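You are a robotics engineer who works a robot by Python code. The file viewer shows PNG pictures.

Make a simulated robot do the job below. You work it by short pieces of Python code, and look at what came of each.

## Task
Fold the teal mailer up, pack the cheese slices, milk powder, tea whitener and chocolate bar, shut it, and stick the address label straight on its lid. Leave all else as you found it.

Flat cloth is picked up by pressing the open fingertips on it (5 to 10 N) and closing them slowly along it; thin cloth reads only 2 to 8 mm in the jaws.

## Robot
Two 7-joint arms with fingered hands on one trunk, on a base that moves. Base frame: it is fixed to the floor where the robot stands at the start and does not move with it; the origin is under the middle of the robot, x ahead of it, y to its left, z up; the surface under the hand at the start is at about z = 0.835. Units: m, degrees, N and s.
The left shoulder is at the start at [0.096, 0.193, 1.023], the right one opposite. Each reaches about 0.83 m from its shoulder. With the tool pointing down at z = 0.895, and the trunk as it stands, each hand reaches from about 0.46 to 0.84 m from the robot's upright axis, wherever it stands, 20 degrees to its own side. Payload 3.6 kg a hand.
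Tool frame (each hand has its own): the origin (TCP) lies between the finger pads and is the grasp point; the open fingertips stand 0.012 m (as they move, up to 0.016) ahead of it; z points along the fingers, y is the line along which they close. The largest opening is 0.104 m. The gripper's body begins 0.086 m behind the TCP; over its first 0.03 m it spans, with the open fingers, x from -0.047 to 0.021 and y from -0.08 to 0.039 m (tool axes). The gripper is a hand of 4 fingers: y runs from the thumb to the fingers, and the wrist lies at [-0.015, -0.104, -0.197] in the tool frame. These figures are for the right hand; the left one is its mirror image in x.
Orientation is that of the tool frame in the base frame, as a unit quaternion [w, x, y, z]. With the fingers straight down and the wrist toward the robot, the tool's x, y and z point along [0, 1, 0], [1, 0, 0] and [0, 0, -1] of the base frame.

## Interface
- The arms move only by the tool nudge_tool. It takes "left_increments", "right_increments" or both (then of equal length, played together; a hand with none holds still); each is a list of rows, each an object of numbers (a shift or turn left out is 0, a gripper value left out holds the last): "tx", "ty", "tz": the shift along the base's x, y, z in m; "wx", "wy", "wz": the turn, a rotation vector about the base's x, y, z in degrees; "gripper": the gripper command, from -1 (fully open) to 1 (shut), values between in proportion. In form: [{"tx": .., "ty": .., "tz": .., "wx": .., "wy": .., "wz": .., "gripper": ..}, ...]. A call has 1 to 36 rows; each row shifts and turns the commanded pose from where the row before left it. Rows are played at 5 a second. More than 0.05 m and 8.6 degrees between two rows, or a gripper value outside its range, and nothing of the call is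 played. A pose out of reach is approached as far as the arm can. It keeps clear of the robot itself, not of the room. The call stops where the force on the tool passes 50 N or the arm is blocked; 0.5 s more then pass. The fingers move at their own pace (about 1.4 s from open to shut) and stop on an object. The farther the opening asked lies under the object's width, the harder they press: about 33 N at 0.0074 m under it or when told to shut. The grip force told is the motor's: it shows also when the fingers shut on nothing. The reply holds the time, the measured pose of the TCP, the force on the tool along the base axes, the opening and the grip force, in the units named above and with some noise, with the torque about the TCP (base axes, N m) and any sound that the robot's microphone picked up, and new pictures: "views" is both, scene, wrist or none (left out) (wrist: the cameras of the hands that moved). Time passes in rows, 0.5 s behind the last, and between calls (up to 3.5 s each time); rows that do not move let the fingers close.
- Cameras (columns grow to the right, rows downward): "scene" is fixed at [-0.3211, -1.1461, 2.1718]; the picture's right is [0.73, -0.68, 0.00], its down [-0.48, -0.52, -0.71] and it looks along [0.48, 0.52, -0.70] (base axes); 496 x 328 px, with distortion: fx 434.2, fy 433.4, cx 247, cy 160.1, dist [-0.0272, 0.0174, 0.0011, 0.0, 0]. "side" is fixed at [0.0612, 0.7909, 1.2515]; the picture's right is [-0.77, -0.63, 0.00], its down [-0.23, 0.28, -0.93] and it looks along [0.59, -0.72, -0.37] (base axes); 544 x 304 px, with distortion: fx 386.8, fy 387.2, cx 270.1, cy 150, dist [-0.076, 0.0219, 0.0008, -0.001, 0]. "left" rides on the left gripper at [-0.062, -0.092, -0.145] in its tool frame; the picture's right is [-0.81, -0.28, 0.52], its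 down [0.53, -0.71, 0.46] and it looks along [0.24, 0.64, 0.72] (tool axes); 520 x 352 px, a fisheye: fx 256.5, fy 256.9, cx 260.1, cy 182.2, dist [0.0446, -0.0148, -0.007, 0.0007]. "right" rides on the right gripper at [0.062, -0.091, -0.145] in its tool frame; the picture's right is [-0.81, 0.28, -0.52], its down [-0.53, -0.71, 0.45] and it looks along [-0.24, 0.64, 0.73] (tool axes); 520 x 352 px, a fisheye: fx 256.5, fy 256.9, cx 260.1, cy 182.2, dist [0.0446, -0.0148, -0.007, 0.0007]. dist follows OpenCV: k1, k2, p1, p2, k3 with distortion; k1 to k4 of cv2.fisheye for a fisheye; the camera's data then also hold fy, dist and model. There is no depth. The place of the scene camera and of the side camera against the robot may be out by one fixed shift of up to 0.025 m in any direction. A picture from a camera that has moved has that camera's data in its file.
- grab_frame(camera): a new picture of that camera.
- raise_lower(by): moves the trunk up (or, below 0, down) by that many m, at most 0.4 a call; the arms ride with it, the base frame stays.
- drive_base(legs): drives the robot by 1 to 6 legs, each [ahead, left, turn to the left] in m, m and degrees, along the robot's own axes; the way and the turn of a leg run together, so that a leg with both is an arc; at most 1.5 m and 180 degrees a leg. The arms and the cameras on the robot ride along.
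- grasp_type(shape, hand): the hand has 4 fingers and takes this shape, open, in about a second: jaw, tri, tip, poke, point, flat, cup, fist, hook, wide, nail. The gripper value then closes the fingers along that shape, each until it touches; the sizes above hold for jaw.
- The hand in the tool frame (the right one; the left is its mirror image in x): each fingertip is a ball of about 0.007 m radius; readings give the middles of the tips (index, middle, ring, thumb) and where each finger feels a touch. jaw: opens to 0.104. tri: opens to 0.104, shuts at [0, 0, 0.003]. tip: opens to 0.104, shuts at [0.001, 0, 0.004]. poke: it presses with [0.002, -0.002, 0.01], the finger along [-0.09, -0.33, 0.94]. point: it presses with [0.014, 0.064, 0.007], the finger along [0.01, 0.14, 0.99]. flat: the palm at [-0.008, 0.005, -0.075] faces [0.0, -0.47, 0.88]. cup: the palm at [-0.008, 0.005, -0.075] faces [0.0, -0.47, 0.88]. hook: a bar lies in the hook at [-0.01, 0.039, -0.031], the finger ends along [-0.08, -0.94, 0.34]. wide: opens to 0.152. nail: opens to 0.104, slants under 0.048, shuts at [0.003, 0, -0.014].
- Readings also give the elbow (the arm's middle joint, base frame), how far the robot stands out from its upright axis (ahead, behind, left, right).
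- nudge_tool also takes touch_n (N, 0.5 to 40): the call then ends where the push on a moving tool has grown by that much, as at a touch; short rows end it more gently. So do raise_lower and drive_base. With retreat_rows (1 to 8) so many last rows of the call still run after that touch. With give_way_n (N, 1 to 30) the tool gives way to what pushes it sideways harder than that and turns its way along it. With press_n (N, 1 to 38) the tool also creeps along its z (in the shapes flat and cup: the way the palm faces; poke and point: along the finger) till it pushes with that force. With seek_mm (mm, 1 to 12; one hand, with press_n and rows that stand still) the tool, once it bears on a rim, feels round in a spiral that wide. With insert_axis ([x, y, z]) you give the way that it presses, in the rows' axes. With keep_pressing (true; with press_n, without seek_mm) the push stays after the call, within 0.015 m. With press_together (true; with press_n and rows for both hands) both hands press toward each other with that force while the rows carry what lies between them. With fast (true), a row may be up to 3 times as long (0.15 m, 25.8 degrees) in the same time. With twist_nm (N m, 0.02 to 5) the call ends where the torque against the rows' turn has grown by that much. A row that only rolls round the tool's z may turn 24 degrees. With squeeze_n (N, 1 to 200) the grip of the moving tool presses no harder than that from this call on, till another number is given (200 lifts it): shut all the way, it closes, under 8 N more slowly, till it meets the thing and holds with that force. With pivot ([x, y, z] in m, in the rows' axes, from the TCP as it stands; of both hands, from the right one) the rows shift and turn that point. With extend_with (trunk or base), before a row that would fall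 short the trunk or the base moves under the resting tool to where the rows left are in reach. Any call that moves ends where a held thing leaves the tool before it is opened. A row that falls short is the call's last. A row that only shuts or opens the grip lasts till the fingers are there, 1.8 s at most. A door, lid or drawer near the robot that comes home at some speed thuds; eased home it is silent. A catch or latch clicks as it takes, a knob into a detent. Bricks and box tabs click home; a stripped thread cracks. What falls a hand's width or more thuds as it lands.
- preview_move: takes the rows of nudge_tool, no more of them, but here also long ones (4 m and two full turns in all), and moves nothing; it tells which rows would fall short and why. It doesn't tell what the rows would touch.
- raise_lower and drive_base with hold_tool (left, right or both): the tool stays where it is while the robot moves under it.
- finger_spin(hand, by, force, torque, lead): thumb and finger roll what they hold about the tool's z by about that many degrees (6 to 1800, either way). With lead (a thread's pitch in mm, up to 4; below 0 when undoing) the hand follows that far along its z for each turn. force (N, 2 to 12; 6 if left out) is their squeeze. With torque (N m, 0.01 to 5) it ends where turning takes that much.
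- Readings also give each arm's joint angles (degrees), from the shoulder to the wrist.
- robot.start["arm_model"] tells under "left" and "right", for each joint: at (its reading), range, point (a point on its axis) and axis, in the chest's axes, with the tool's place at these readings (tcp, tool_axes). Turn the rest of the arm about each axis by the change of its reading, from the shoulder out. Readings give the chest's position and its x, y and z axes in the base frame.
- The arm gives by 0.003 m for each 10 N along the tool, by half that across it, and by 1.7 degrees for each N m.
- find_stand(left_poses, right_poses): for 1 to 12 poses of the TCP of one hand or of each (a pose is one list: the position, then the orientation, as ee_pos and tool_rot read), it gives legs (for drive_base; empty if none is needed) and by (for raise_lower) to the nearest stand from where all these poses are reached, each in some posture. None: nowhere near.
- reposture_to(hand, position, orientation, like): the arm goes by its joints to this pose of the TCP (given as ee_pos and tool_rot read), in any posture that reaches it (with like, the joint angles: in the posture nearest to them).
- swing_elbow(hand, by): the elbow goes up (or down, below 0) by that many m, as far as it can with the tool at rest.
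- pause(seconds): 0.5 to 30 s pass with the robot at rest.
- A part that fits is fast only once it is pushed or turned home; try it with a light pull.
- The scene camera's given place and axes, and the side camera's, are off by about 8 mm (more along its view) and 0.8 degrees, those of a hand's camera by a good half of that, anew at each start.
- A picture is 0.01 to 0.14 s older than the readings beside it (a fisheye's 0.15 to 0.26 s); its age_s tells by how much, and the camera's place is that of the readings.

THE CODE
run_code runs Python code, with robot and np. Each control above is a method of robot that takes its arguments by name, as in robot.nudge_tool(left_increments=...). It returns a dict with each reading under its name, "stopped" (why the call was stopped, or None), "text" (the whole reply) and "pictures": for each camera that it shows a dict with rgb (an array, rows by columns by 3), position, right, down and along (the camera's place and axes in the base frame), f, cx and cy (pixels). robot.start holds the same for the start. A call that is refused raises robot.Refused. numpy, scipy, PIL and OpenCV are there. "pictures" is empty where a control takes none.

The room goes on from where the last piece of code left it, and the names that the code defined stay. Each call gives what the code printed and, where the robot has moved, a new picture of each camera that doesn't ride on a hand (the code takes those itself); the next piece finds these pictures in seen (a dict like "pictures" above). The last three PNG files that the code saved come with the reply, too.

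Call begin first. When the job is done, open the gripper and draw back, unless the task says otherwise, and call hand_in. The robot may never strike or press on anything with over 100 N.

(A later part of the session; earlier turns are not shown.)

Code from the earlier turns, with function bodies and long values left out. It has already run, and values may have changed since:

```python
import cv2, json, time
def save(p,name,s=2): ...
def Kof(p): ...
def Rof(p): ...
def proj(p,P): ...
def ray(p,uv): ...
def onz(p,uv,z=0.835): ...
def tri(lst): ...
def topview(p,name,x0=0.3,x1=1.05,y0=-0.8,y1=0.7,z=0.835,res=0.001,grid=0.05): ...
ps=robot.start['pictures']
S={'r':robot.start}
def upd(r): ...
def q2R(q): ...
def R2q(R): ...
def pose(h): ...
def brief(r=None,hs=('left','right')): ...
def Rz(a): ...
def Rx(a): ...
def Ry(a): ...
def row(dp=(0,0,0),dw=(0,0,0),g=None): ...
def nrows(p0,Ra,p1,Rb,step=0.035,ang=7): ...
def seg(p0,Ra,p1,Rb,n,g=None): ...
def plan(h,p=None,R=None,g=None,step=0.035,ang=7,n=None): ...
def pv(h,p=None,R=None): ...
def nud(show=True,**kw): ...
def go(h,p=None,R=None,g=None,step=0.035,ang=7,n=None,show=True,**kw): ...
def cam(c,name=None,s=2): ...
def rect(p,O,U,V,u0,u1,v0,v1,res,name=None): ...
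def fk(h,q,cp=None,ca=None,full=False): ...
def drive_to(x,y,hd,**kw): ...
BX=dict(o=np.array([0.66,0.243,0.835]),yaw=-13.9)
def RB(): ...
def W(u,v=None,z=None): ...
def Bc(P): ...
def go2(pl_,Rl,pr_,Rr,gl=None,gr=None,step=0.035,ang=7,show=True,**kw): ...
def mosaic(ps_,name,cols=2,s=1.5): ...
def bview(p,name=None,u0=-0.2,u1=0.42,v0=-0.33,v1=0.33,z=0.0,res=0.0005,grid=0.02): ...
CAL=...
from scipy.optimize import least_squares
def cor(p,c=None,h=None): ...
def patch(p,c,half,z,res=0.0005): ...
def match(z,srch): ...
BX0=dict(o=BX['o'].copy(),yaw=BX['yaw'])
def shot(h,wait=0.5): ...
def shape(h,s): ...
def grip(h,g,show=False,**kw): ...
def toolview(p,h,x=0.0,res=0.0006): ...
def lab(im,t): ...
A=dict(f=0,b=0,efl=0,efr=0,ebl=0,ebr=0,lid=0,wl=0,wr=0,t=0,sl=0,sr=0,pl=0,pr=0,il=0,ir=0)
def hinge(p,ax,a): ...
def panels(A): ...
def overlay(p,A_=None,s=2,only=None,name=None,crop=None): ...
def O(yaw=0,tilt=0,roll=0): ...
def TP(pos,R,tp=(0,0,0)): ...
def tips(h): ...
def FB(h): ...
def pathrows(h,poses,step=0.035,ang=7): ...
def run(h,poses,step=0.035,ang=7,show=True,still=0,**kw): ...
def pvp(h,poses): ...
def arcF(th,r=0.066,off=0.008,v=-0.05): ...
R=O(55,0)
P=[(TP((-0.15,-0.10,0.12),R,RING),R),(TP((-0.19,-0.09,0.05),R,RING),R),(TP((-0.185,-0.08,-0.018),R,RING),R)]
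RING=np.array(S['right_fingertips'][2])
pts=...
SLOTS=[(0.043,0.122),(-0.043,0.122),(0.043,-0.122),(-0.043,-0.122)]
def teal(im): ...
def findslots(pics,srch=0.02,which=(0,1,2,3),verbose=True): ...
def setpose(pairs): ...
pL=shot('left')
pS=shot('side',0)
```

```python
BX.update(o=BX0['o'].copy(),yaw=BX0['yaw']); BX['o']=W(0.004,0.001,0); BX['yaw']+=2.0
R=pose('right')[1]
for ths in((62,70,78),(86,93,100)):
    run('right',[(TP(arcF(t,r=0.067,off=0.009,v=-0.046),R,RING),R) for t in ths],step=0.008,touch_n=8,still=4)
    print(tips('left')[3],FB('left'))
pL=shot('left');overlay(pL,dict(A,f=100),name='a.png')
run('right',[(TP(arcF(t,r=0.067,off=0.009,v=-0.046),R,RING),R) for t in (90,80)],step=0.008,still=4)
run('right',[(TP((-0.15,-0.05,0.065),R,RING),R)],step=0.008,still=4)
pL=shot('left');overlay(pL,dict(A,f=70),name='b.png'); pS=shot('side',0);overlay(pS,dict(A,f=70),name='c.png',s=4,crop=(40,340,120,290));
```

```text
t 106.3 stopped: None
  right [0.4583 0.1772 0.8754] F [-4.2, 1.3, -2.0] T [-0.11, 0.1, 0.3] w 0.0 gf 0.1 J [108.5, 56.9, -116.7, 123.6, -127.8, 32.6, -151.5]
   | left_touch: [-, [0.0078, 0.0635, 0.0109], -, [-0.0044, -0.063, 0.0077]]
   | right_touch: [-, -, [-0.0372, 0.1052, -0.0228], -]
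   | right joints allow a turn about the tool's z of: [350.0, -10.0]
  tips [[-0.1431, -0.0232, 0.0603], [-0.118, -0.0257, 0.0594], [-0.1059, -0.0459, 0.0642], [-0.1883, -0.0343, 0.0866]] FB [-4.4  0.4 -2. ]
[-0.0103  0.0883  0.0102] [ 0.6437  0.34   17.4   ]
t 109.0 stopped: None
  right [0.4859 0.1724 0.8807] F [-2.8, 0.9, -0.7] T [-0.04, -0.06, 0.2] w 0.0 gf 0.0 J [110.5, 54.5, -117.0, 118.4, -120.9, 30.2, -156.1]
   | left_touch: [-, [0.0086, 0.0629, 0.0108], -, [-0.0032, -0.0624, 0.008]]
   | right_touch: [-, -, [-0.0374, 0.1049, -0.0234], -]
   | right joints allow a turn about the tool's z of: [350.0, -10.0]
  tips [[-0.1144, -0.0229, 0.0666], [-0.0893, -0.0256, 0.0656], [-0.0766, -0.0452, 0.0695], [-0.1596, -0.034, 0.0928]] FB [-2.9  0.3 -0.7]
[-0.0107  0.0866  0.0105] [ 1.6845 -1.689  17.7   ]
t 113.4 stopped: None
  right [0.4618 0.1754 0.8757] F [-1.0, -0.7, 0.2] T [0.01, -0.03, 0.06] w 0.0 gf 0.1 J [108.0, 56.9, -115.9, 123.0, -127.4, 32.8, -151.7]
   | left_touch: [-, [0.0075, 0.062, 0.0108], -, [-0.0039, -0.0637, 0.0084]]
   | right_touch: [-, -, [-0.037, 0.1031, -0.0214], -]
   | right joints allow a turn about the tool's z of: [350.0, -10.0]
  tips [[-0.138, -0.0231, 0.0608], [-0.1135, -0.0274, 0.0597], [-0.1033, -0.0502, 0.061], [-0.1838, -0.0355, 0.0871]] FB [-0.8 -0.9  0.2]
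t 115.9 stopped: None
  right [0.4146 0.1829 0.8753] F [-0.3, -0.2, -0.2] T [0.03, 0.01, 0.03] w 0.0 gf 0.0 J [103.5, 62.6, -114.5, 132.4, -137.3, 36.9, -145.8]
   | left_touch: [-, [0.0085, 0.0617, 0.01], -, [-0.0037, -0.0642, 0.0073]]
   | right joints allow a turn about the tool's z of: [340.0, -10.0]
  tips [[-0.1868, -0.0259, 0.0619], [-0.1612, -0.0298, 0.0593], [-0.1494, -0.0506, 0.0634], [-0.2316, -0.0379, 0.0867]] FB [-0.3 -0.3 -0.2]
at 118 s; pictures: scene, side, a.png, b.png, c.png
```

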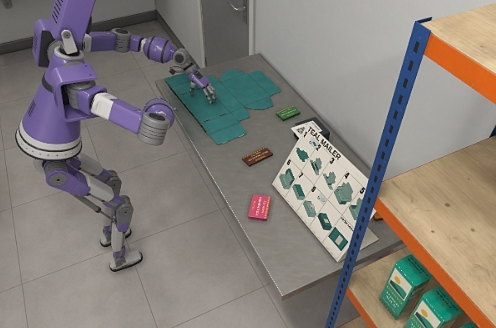

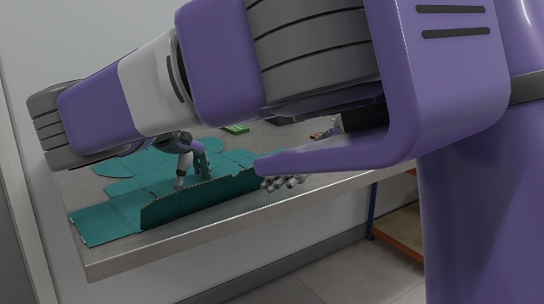

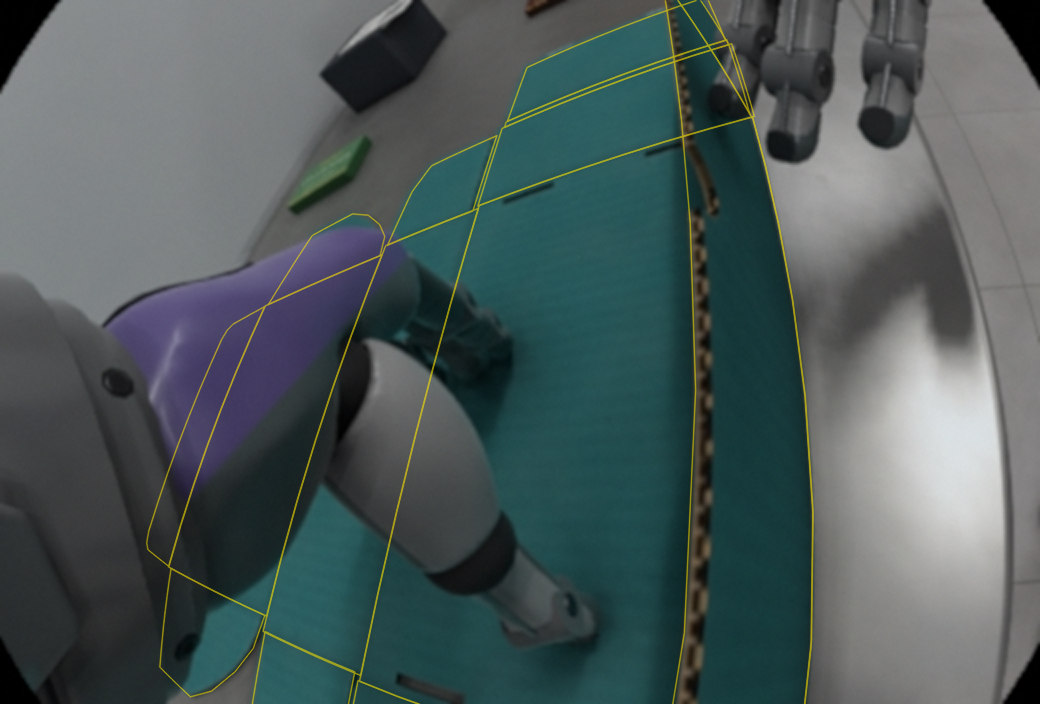

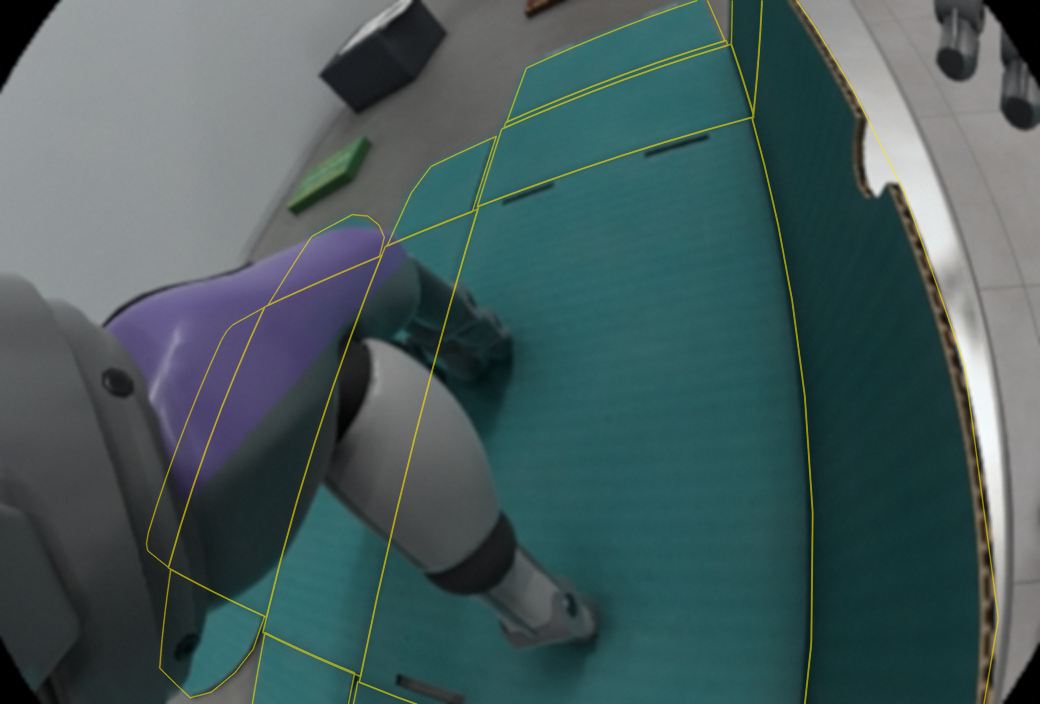

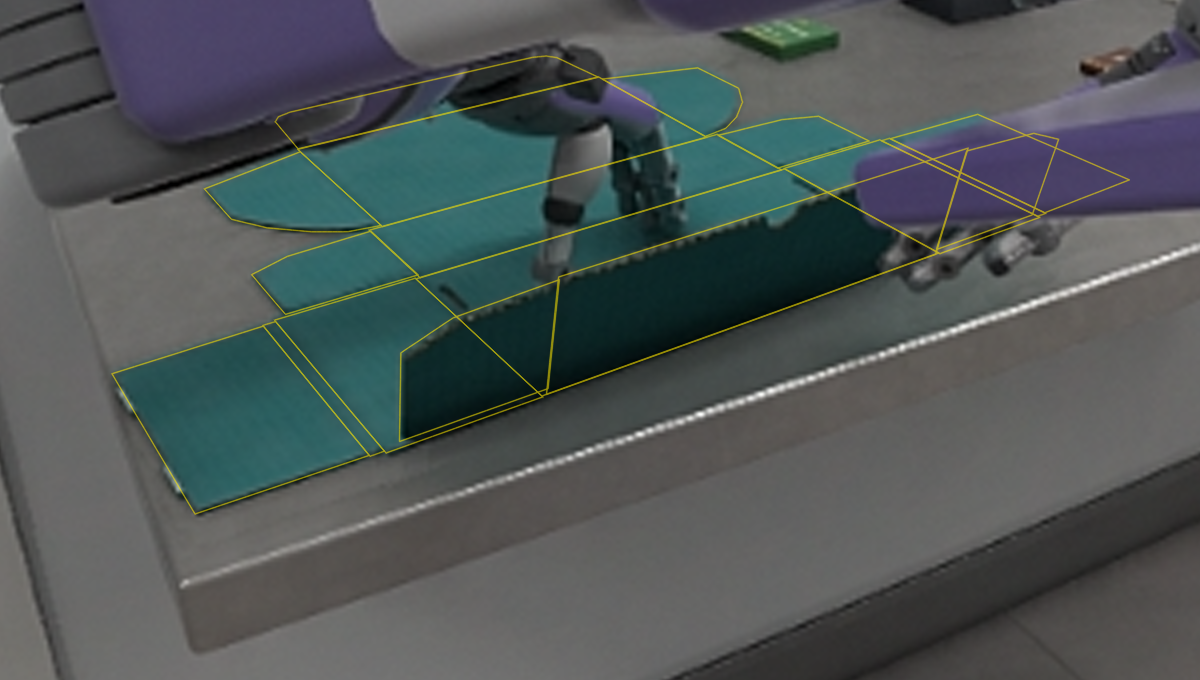

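```python
run('right',[(TP(arcF(t,r=0.067,off=0.009,v=-0.046),R,RING),R) for t in (70,)],step=0.02,show=False)
run('right',[(TP(arcF(t,r=0.067,off=0.009,v=-0.046),R,RING),R) for t in (80,90,100,108,116)],step=0.008,touch_n=8,still=4)
pL=shot('left');overlay(pL,dict(A,f=114),name='a.png')
run('right',[(TP(arcF(t,r=0.067,off=0.009,v=-0.046),R,RING),R) for t in (105,95,85)]+[(TP((-0.14,-0.05,0.07),R,RING),R)],step=0.01,still=4)
pL=shot('left');overlay(pL,dict(A,f=87),name='b.png'); pS=shot('side',0);overlay(pS,dict(A,f=87),name='c.png',s=4,crop=(40,340,120,290));
```

```text
t 124.2 stopped: None
  right [0.5017 0.1683 0.8786] F [-2.4, 1.1, 0.9] T [-0.06, -0.13, 0.25] w 0.0 gf 0.0 J [112.0, 52.2, -118.2, 114.7, -116.7, 28.6, -160.2]
   | left_touch: [-, [0.0081, 0.062, 0.0111], -, [-0.0041, -0.0631, 0.0074]]
   | right_touch: [-, -, [-0.0371, 0.1058, -0.0237], -]
   | right joints allow a turn about the tool's z of: [350.0, 0.0]
  tips [[-0.1002, -0.0214, 0.0655], [-0.0745, -0.0249, 0.0632], [-0.0612, -0.0443, 0.0696], [-0.1449, -0.0342, 0.0901]] FB [-2.6  0.6  0.9]
t 128.9 stopped: None
  right [0.4246 0.1785 0.879 ] F [-0.4, -0.7, -0.5] T [0.0, 0.01, -0.01] w 0.0 gf 0.0 J [105.6, 62.3, -115.1, 131.1, -134.0, 35.9, -147.5]
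   | left_touch: [-, [0.0087, 0.0621, 0.0112], -, [-0.0049, -0.0628, 0.0085]]
   | right joints allow a turn about the tool's z of: [340.0, -10.0]
  tips [[-0.1754, -0.028, 0.0655], [-0.1499, -0.0326, 0.0629], [-0.1371, -0.0525, 0.067], [-0.2202, -0.0403, 0.0906]] FB [-0.2 -0.8 -0.5]
at 131 s; pictures: scene, side, a.png, b.png, c.png
```

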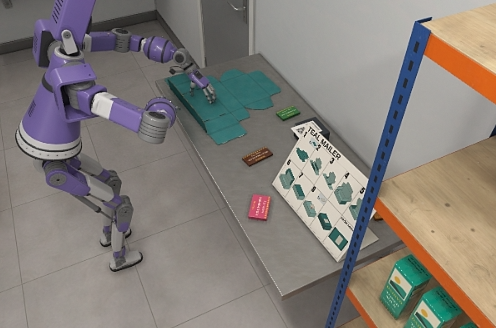

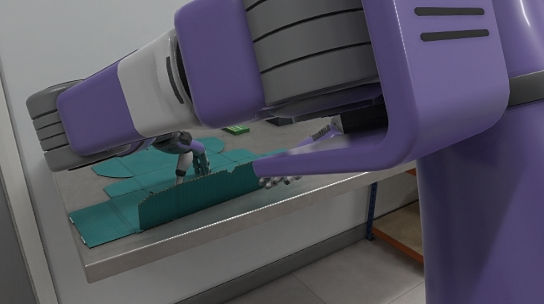

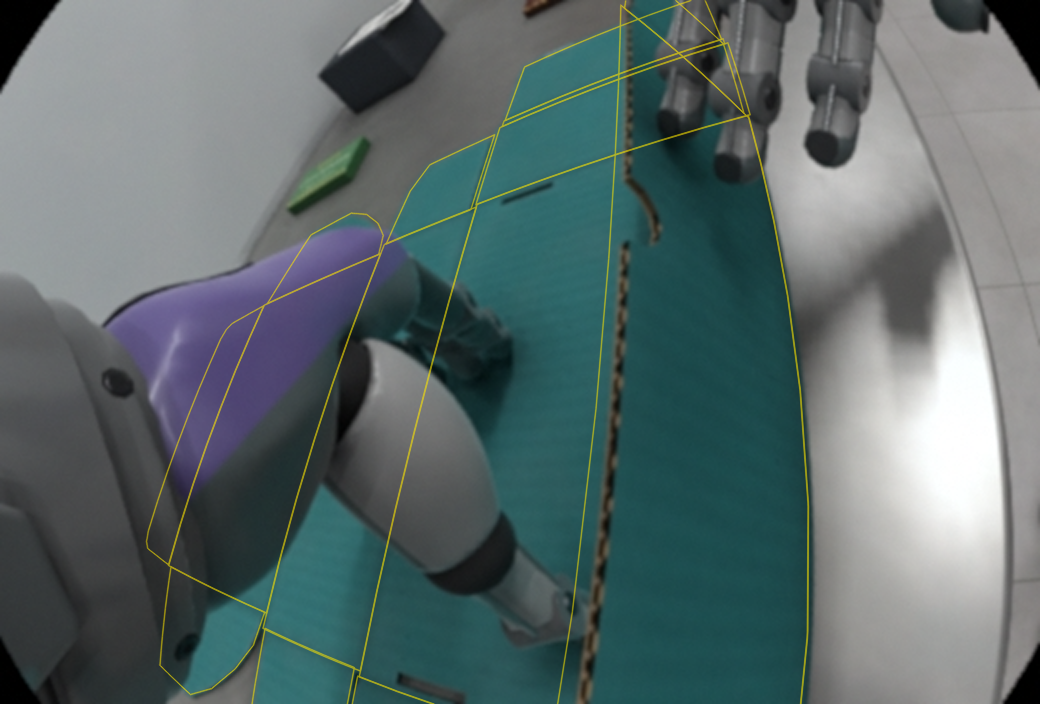

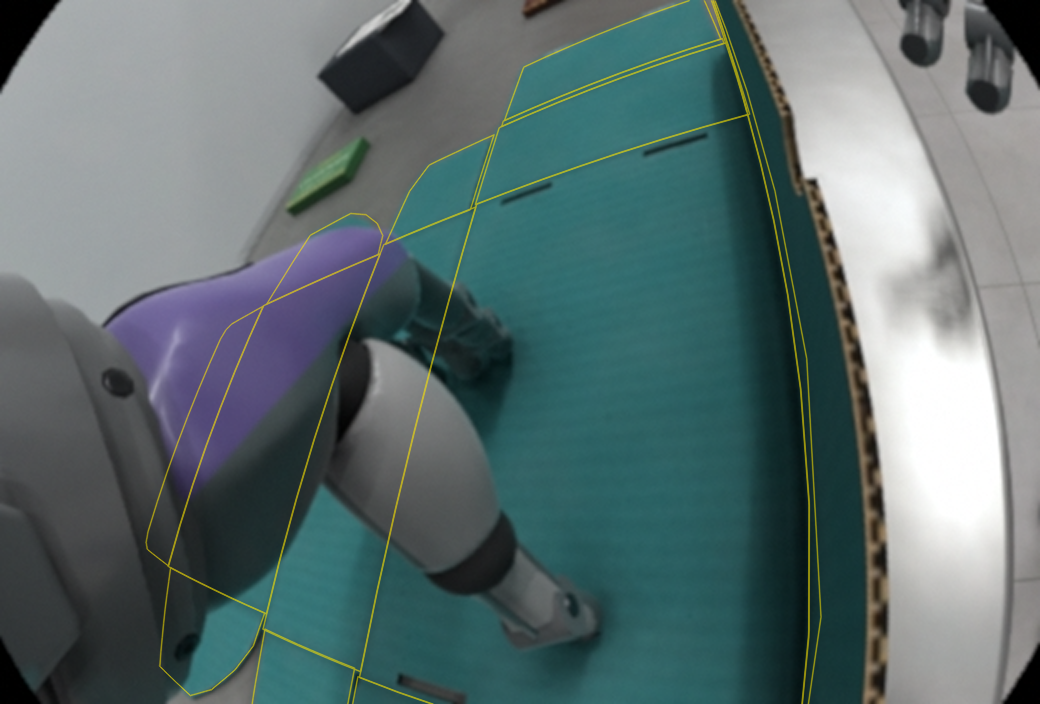

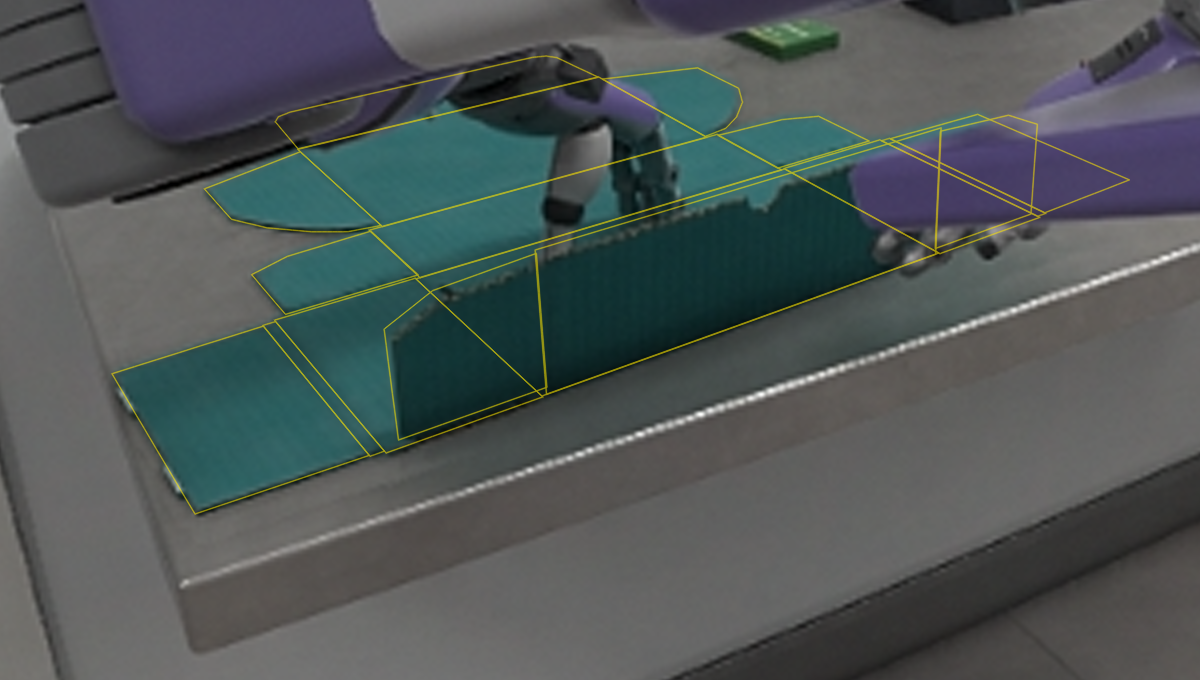

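```python
def fit(obs,free,apply=True,s=2):
    """obs: (pic,panel,i,j or None,(x,y) in s-times picture); free: angle names and 'u','v','yaw'"""
    o0,y0=BX['o'].copy(),BX['yaw']
    def res(x):
        d=dict(zip(free,x)); A_=dict(A,**{k:v for k,v in d.items() if k in A}); P=panels(A_)
        o=o0+Rz(y0).apply([d.get('u',0)/1000,d.get('v',0)/1000,0]); Rm=Rz(y0+d.get('yaw',0)); out=[]
        for p,pn,i,j,xy in obs:
            xy=(np.array(xy,float)+0.5)/s-0.5
            if pn=='pt': out+=list(proj(p,o+Rm.apply(i))[0]-xy)
            elif j is None: out+=list(proj(p,o+Rm.apply(P[pn][i]))[0]-xy)
            else:
                uv=proj(p,o+Rm.apply(np.linspace(P[pn][i],P[pn][j],60))); k=min(np.argmin(np.linalg.norm(uv-xy,axis=1)),58)
                t=uv[k+1]-uv[k]; t/=np.linalg.norm(t); e=xy-uv[k]; out.append(t[0]*e[1]-t[1]*e[0])
        return np.array(out)
    so=least_squares(res,[A.get(k,0.0)+0.01 for k in free],diff_step=None,x_scale=1.0); d=dict(zip(free,so.x))
    print({k:round(v,1) for k,v in d.items()},'res',so.fun.round(1))
    if apply:
        A.update({k:float(v) for k,v in d.items() if k in A}); BX['o']=o0+Rz(y0).apply([d.get('u',0)/1000,d.get('v',0)/1000,0]); BX['yaw']=y0+d.get('yaw',0)
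    return d
A['f']=82; fit([(pL,'f',1,2,(877,600)),(pL,'f',1,2,(850,320))],['f'])
run('right',[(TP(arcF(t,r=0.067,off=0.009,v=-0.046),R,RING),R) for t in (80,)],step=0.02,show=False)
run('right',[(TP(arcF(t,r=0.067,off=0.009,v=-0.046),R,RING),R) for t in (90,100,108,116,123)],step=0.008,touch_n=8,still=6)
pL0=shot('left');overlay(pL0,dict(A,f=118),name='a.png')
run('right',[(TP(arcF(t,r=0.067,off=0.009,v=-0.046),R,RING),R) for t in (115,105,95,85)]+[(TP((-0.14,-0.05,0.07),R,RING),R)],step=0.01,still=4)
pL=shot('left');overlay(pL,dict(A,f=87),name='b.png');
```

```text
{'f': np.float64(81.8)} res [-0.8  1. ]
t 137.7 stopped: None
  right [0.5111 0.1683 0.8736] F [-1.7, 1.0, 2.5] T [0.07, -0.26, 0.12] w 0.0 gf 0.1 J [111.7, 51.2, -118.1, 112.8, -116.0, 27.8, -160.4]
   | left_touch: [-, [0.0079, 0.0623, 0.0108], -, [-0.005, -0.0624, 0.0082]]
   | right_touch: [-, -, [-0.0379, 0.1075, -0.0281], -]
   | right joints allow a turn about the tool's z of: [350.0, 0.0]
  tips [[-0.09, -0.0196, 0.0608], [-0.0644, -0.0238, 0.0585], [-0.0503, -0.0413, 0.0669], [-0.1349, -0.0325, 0.0853]] FB [-1.9  0.6  2.5]
t 142.6 stopped: None
  right [0.4229 0.1793 0.8816] F [0.0, 0.2, -0.4] T [-0.05, 0.01, -0.03] w 0.0 gf 0.0 J [107.6, 61.9, -116.9, 131.3, -133.8, 35.6, -147.0]
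   | left_touch: [-, [0.008, 0.0617, 0.01], -, [-0.0047, -0.0629, 0.008]]
   | right joints allow a turn about the tool's z of: [340.0, -10.0]
  tips [[-0.1782, -0.0281, 0.0662], [-0.1521, -0.0318, 0.0652], [-0.1434, -0.0545, 0.0658], [-0.2223, -0.0397, 0.0929]] FB [-0.   0.2 -0.4]
at 144 s; pictures: scene, side, a.png, b.png
```

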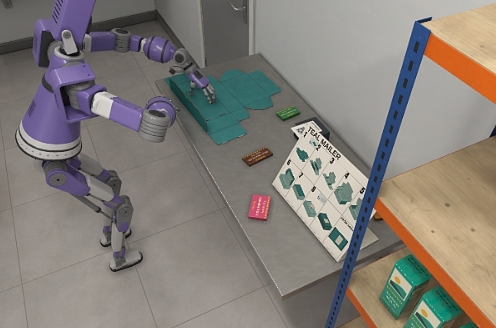

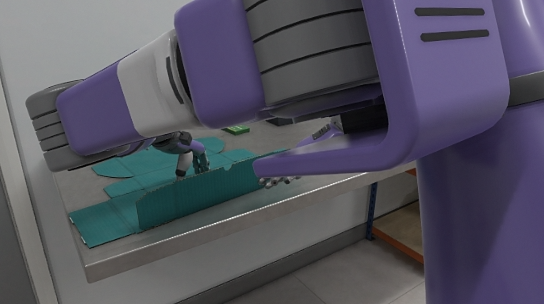

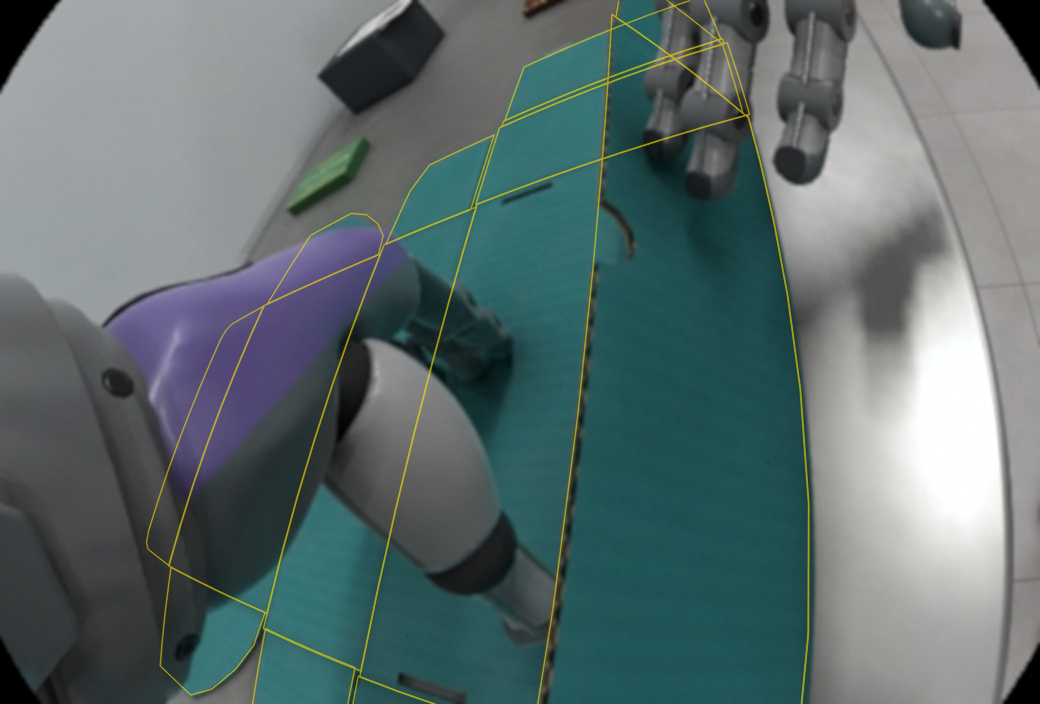

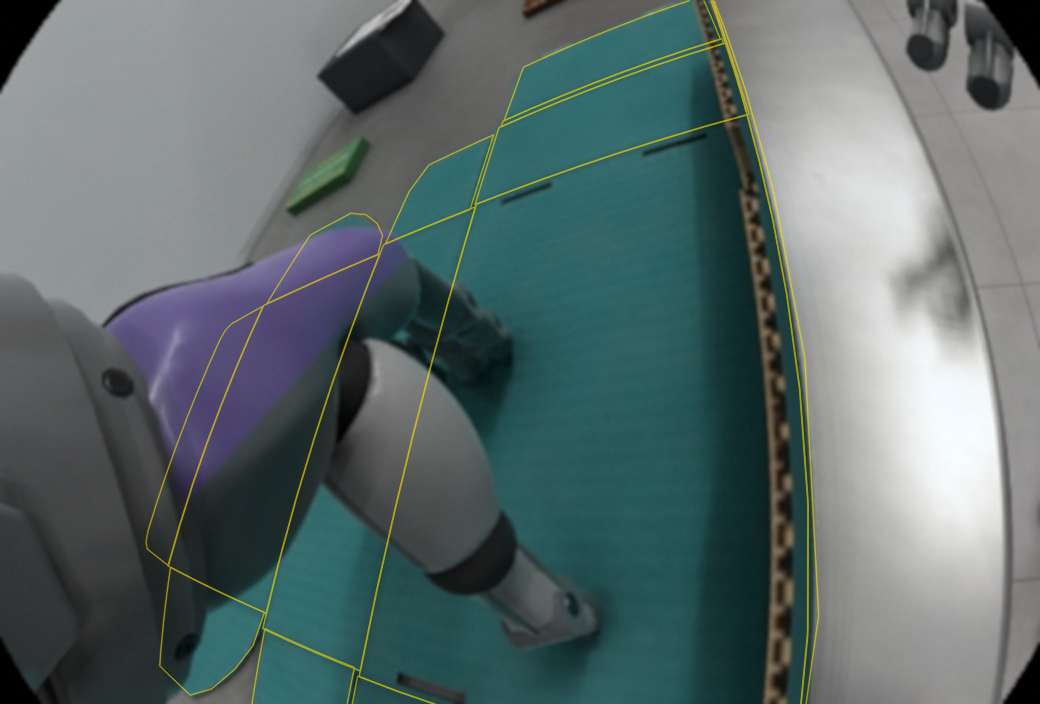

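```python
fit([(pL,'f',1,2,(780,600)),(pL,'f',1,2,(766,320))],['f'])
TBo=BX0['o']+Rz(BX0['yaw']).apply([-0.124,0.307,0]); TBy=BX0['yaw']-3.05
def Tc(P): return Rz(TBy).inv().apply(np.array(P,float)-TBo)
def TW(*P): return TBo+Rz(TBy).apply(np.array(P if len(P)>1 else P[0],float))
print('centre in table frame',Tc(BX['o']),BX['yaw']-TBy)
R=pose('right')[1]
run('right',[(TP((-0.15,-0.14,0.16),R,RING),R),(W(-0.08,-0.22,0.2),O(20,0))],show=False); shape('right','jaw'); grip('right',-1)
def slide(h,dT,dyaw,n,press=8):
    """move the blank by dT (table frame) and turn it about its centre"""
    P,R=pose(h); rows=[]; o=BX['o']; prev=P
    d=Rz(TBy).apply([dT[0],dT[1],0])
    for k in range(1,n+1):
        q=o+d*k/n+Rz(dyaw*k/n).apply(P-o); rows.append(row(q-prev,(0,0,dyaw/n))); prev=q
    r=nud(**{h+'_increments':[row()]*3+rows+[row()]*2},press_n=press,keep_pressing=True)
    BX['o']=o+d; BX['yaw']+=dyaw; return r
slide('left',(0,0.03),3,8)
pR=shot('right');overlay(pR,name='a.png');overlay(shot('left',0),name='b.png');
```

```text
{'f': np.float64(90.5)} res [ 0.3 -0.4]
centre in table frame [ 0.1441 -0.2988  0.    ] 5.049999999999999
t 152.7 stopped: None
  left [0.6939 0.3018 0.8483] F [-2.3, -2.5, 9.2] T [-0.45, -0.21, -0.17] w 0.0969 gf 0.0 J [89.0, 29.3, -83.9, 67.4, 89.9, -41.5, -27.8]
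   | left_touch: [-, [0.0077, 0.0611, 0.012], -, -]
   | left joints allow a turn about the tool's z of: [40.0, -140.0]
at 154 s; pictures: scene, side, a.png, b.png
```

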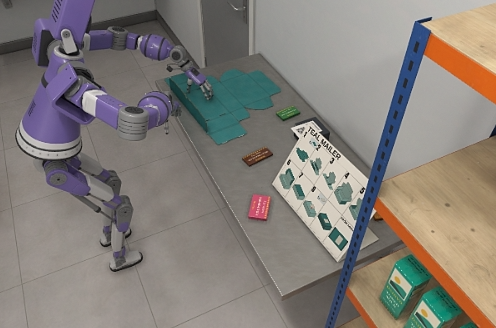

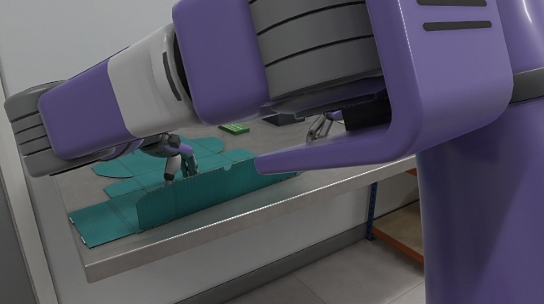

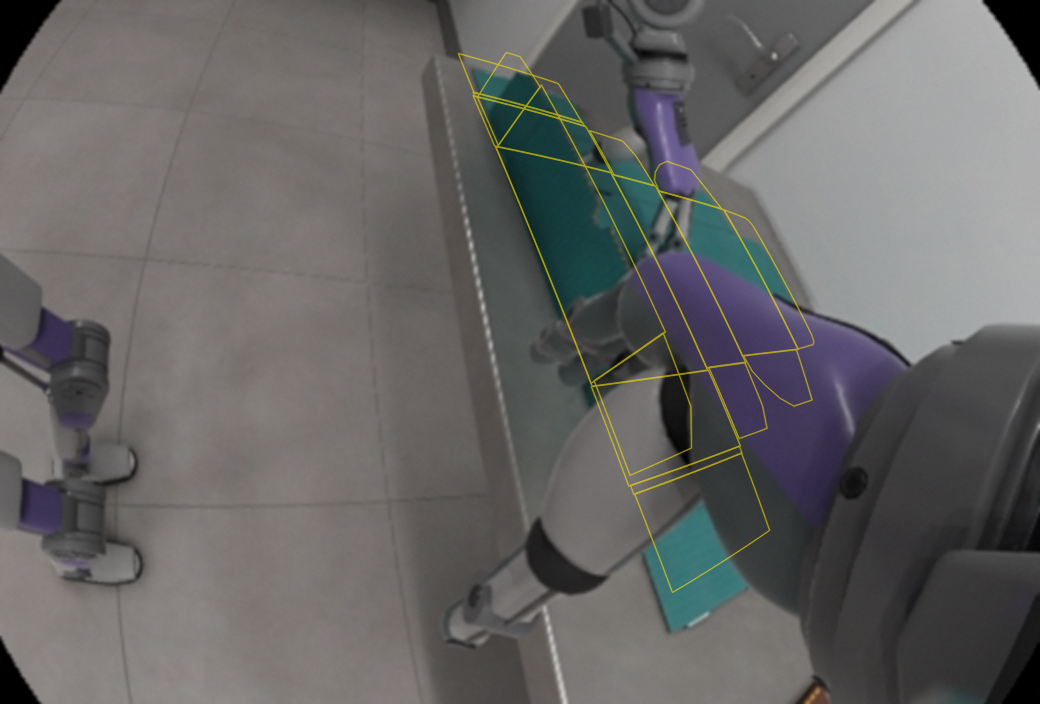

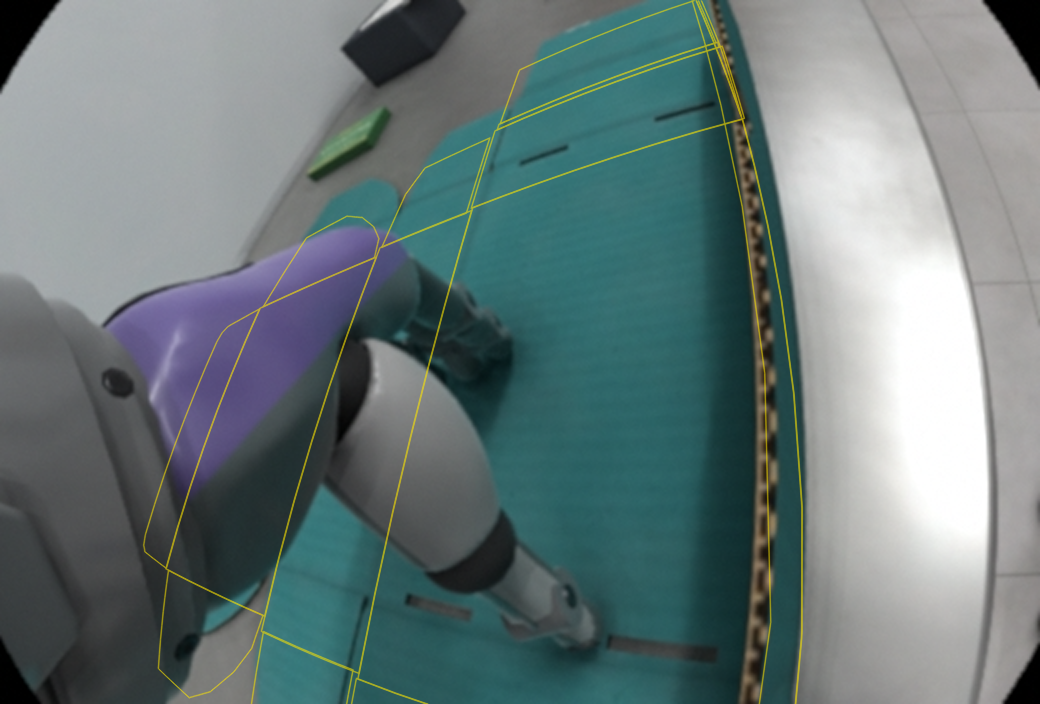

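```python
BX['o']=BX['o']-Rz(TBy).apply([0,0.03,0]); BX['yaw']-=3
P,R=pose('left'); run('left',[(P+[0,0,0.13],R),(W(-0.081,0.06,0.15),O(0,0))],show=False)
def gval(w): return 1-2*w/0.104
grip('left',gval(0.04))
go('right',W(-0.05,-0.25,0.2),O(10,0),show=False)
pL=shot('left');pR=shot('right',0)
setpose(findslots([pL,pR],srch=0.01)) 
overlay(pR,name='a.png');overlay(pL,name='b.png');
```

```text
slot left 0 0.3 [ 0.003 -0.001]
  slot left 1 0.29 [-0.01   -0.0005]
  slot left 2 0.9 [0.0015 0.    ]
  slot left 3 0.47 [0.01 0.  ]
  slot right 0 0.55 [0.006 0.003]
  slot right 1 0.38 [-0.002  -0.0015]
  slot right 2 0.92 [0.0025 0.0005]
  slot right 3 0.75 [0. 0.]
shift [0.001  0.0001] turn 0.16 res 0.0013 {'o': array([0.6674, 0.2398, 0.8346]), 'yaw': np.float64(-11.73722833700687)}
at 165 s; pictures: scene, side, a.png, b.png
```

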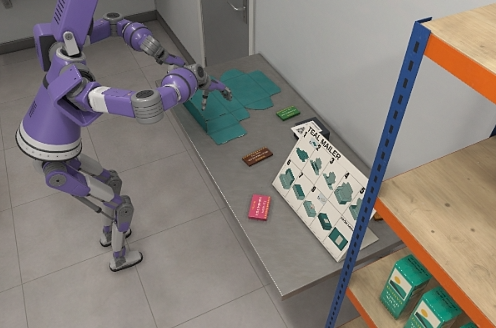

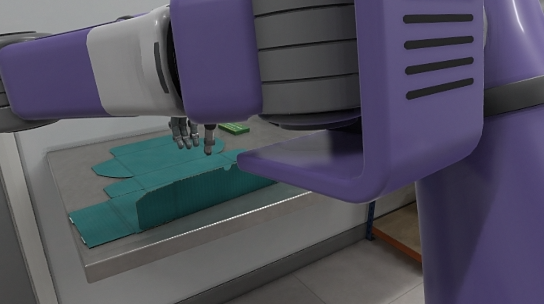

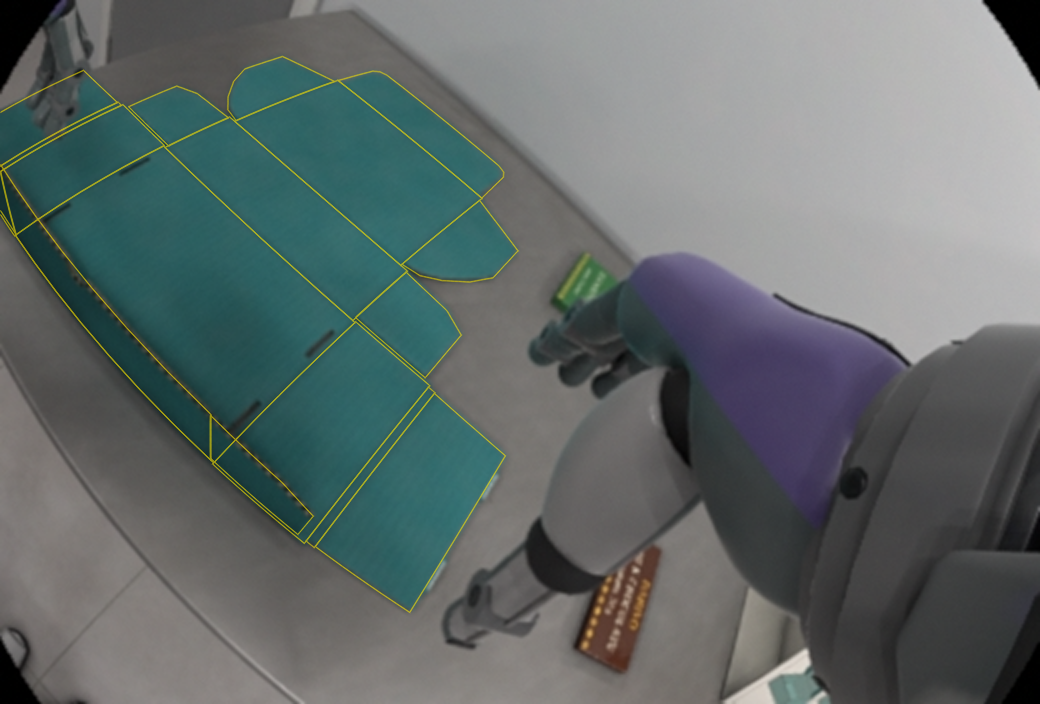

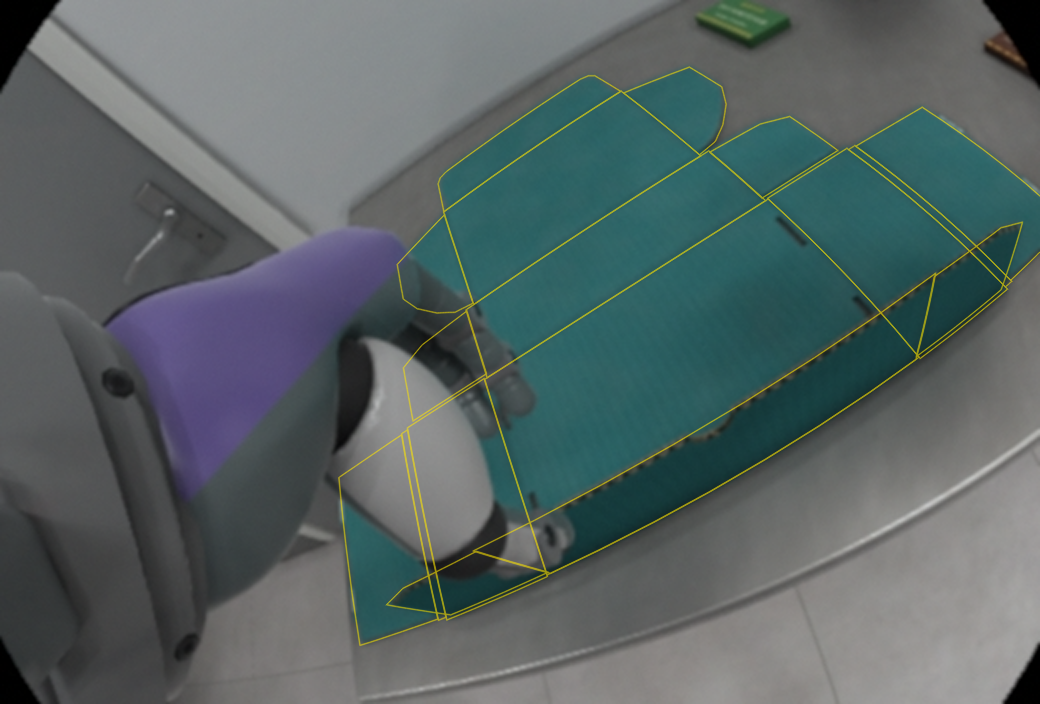

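```python
hd,e=tri([(pL,(85,106)),(cor(CAL[0]),(225/1.8,178/1.8)),(ps['scene'],(725/3,28/3))]); print('handle',Tc(hd),e)
run('left',[(W(-0.081,0.03,0.09),O(0,0))],show=False)
run('left',[(W(-0.081,0.03,0.058),O(0,0))],step=0.01,touch_n=3)
grip('left',1,show=True,squeeze_n=14); print(tips('left'))
def carry(h,cT,yawT,step=0.02,ang=3,**kw):
    P,R=pose(h); o=BX['o']; o1=TW(cT[0],cT[1],0); o1[2]=o[2]; d=o1-o; dyaw=TBy+yawT-BX['yaw']
    n=max(1,int(np.ceil(max(np.linalg.norm(d)/step,abs(dyaw)/ang)))); rows=[]; prev=P
    for k in range(1,n+1):
        q=o+d*k/n+Rz(dyaw*k/n).apply(P-o); rows.append(row(q-prev,(0,0,dyaw/n))); prev=q
    r=nud(**{h+'_increments':rows+[row()]*2},**kw)
    if not r['stopped']: BX['o']=o1; BX['yaw']+=dyaw
    return r
carry('left',(0.125,-0.17),20,step=0.01,ang=1.5)
pL=shot('left');pR=shot('right',0)
overlay(pR,name='a.png');overlay(pL,name='b.png');
```

```text
handle [0.6112 0.2072 0.1933] [array([-4.3,  1.4]), array([-4.4, -1.8]), array([1.9, 4.4])]
t 170.3 stopped: None
  left [0.5933 0.2849 0.8919] F [0.6, 0.5, 0.6] T [-0.03, 0.01, 0.05] w 0.0398 gf 0.0 J [94.6, 28.8, -92.6, 108.8, 33.5, -81.6, 88.3]
   | left joints allow a turn about the tool's z of: [210.0, -110.0]
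  tips [[-0.0552, 0.0232, 0.053], [-0.0548, 0.0396, 0.0539], [-0.0544, 0.0568, 0.0573], [-0.1096, 0.029, 0.0539]] FB [0.5 0.6 0.6]
t 172.6 stopped: None
  left [0.5934 0.2848 0.8921] F [0.9, -0.1, -0.2] T [-0.01, 0.01, 0.0] w 0.0 gf 14.5 J [94.6, 28.8, -92.6, 108.8, 33.4, -81.6, 88.3]
   | left_touch: [[-0.0065, -0.0026, 0.0041], [0.0107, -0.0032, 0.0024], [0.0281, -0.0037, 0.0012], [0.0007, -0.0061, 0.0031]]
   | left joints allow a turn about the tool's z of: [210.0, -110.0]
[[-0.0807  0.0222  0.0535]
 [-0.0781  0.0396  0.0555]
 [-0.0803  0.0569  0.0553]
 [-0.0929  0.0285  0.054 ]]
t 176.0 stopped: None
  left [0.6023 0.3925 0.8918] F [-0.7, 0.1, 0.3] T [0.02, 0.0, -0.08] w 0.0 gf 14.1 J [91.9, 43.9, -90.6, 118.2, 31.8, -86.3, 95.5]
   | left_touch: [[-0.0068, -0.0018, 0.005], [0.011, -0.002, 0.0033], [0.0278, -0.0008, 0.001], [0.0, -0.0055, 0.0022]]
   | left joints allow a turn about the tool's z of: [240.0, -90.0]
at 177 s; pictures: scene, side, a.png, b.png
```

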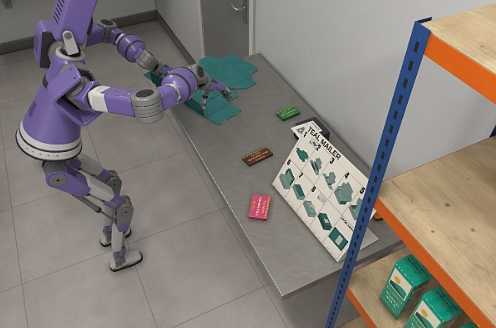

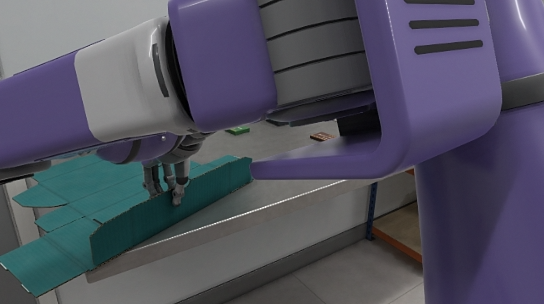

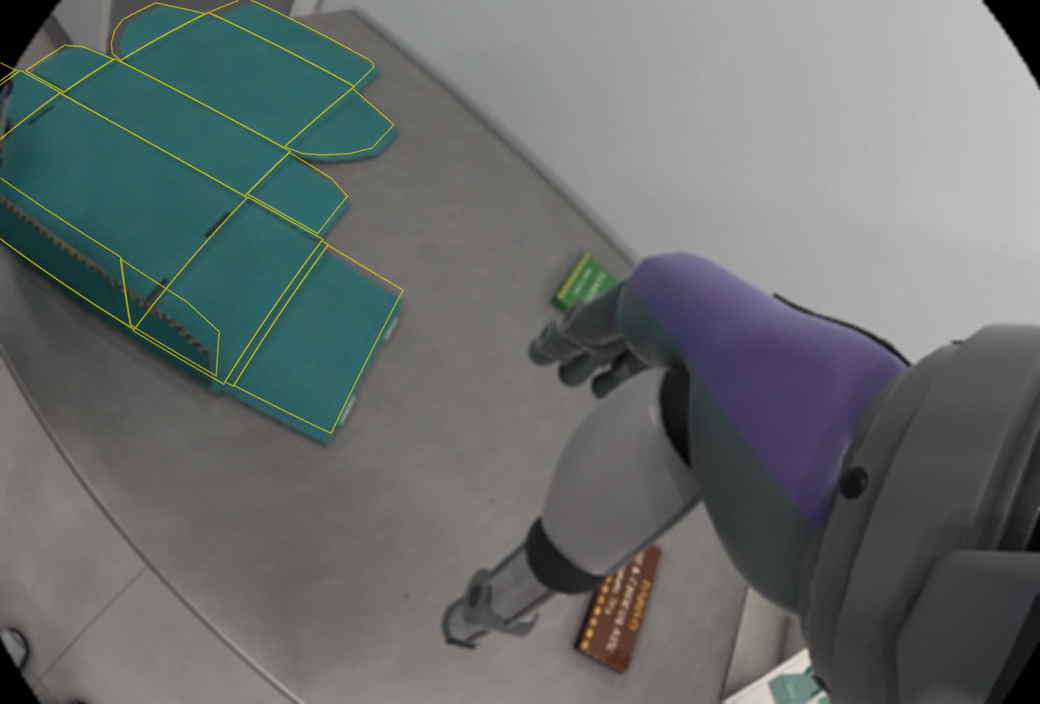

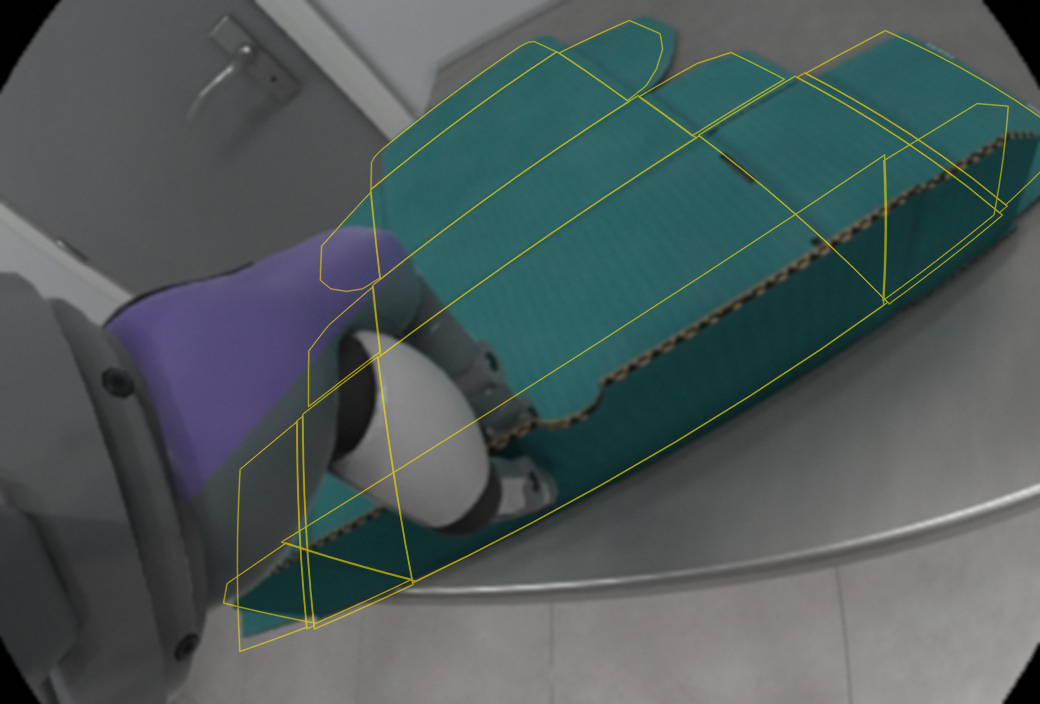

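```python
grip('left',gval(0.04)); P,R=pose('left'); run('left',[(P+[0,0,0.12],R)],show=False)
go2(W(0.0,0.15,0.22),O(-15,0),pose('right')[0]+[0,0,0.03],pose('right')[1],show=False)
def stand_for(fwd,left,relyaw):
    hd=BX['yaw']+relyaw; q=BX['o']-Rz(hd).apply([fwd,left,0]); return q[0],q[1],hd
x,y,hd=stand_for(0.48,-0.12,-25); print(x,y,hd)
drive_to(x,y,hd)
r=upd(robot.raise_lower(by=-0.06)); brief(r); print(r['chest position'])
print(Bc(pose('left')[0]),Bc(pose('right')[0]))
pL=shot('left');pR=shot('right',0)
overlay(pR,name='a.png');overlay(pL,name='b.png');
```

```text
0.2853520703007086 0.6593174758835421 -21.95
[0.2825, 0.6527, -22.3] None [0.622, 0.26, 0.537, 0.53]
t 190.7 stopped: None
  left [0.8804 0.7081 0.9942] F [-1.1, -0.3, -0.9] T [0.02, 0.01, 0.01] w 0.039 gf 0.1 J [83.3, 60.6, -38.9, 115.8, 55.7, -87.7, 42.9]
  right [0.6928 0.2181 1.0054] F [-1.3, 0.4, 0.3] T [-0.04, 0.01, 0.01] w 0.0976 gf 0.1 J [109.9, 65.7, -70.1, 111.3, -109.5, 71.1, -145.7]
[0.3336, 0.6339, 1.166]
[0.2125 0.3287 0.1596] [-0.0009 -0.1507  0.1708]
at 192 s; pictures: scene, side, a.png, b.png
```

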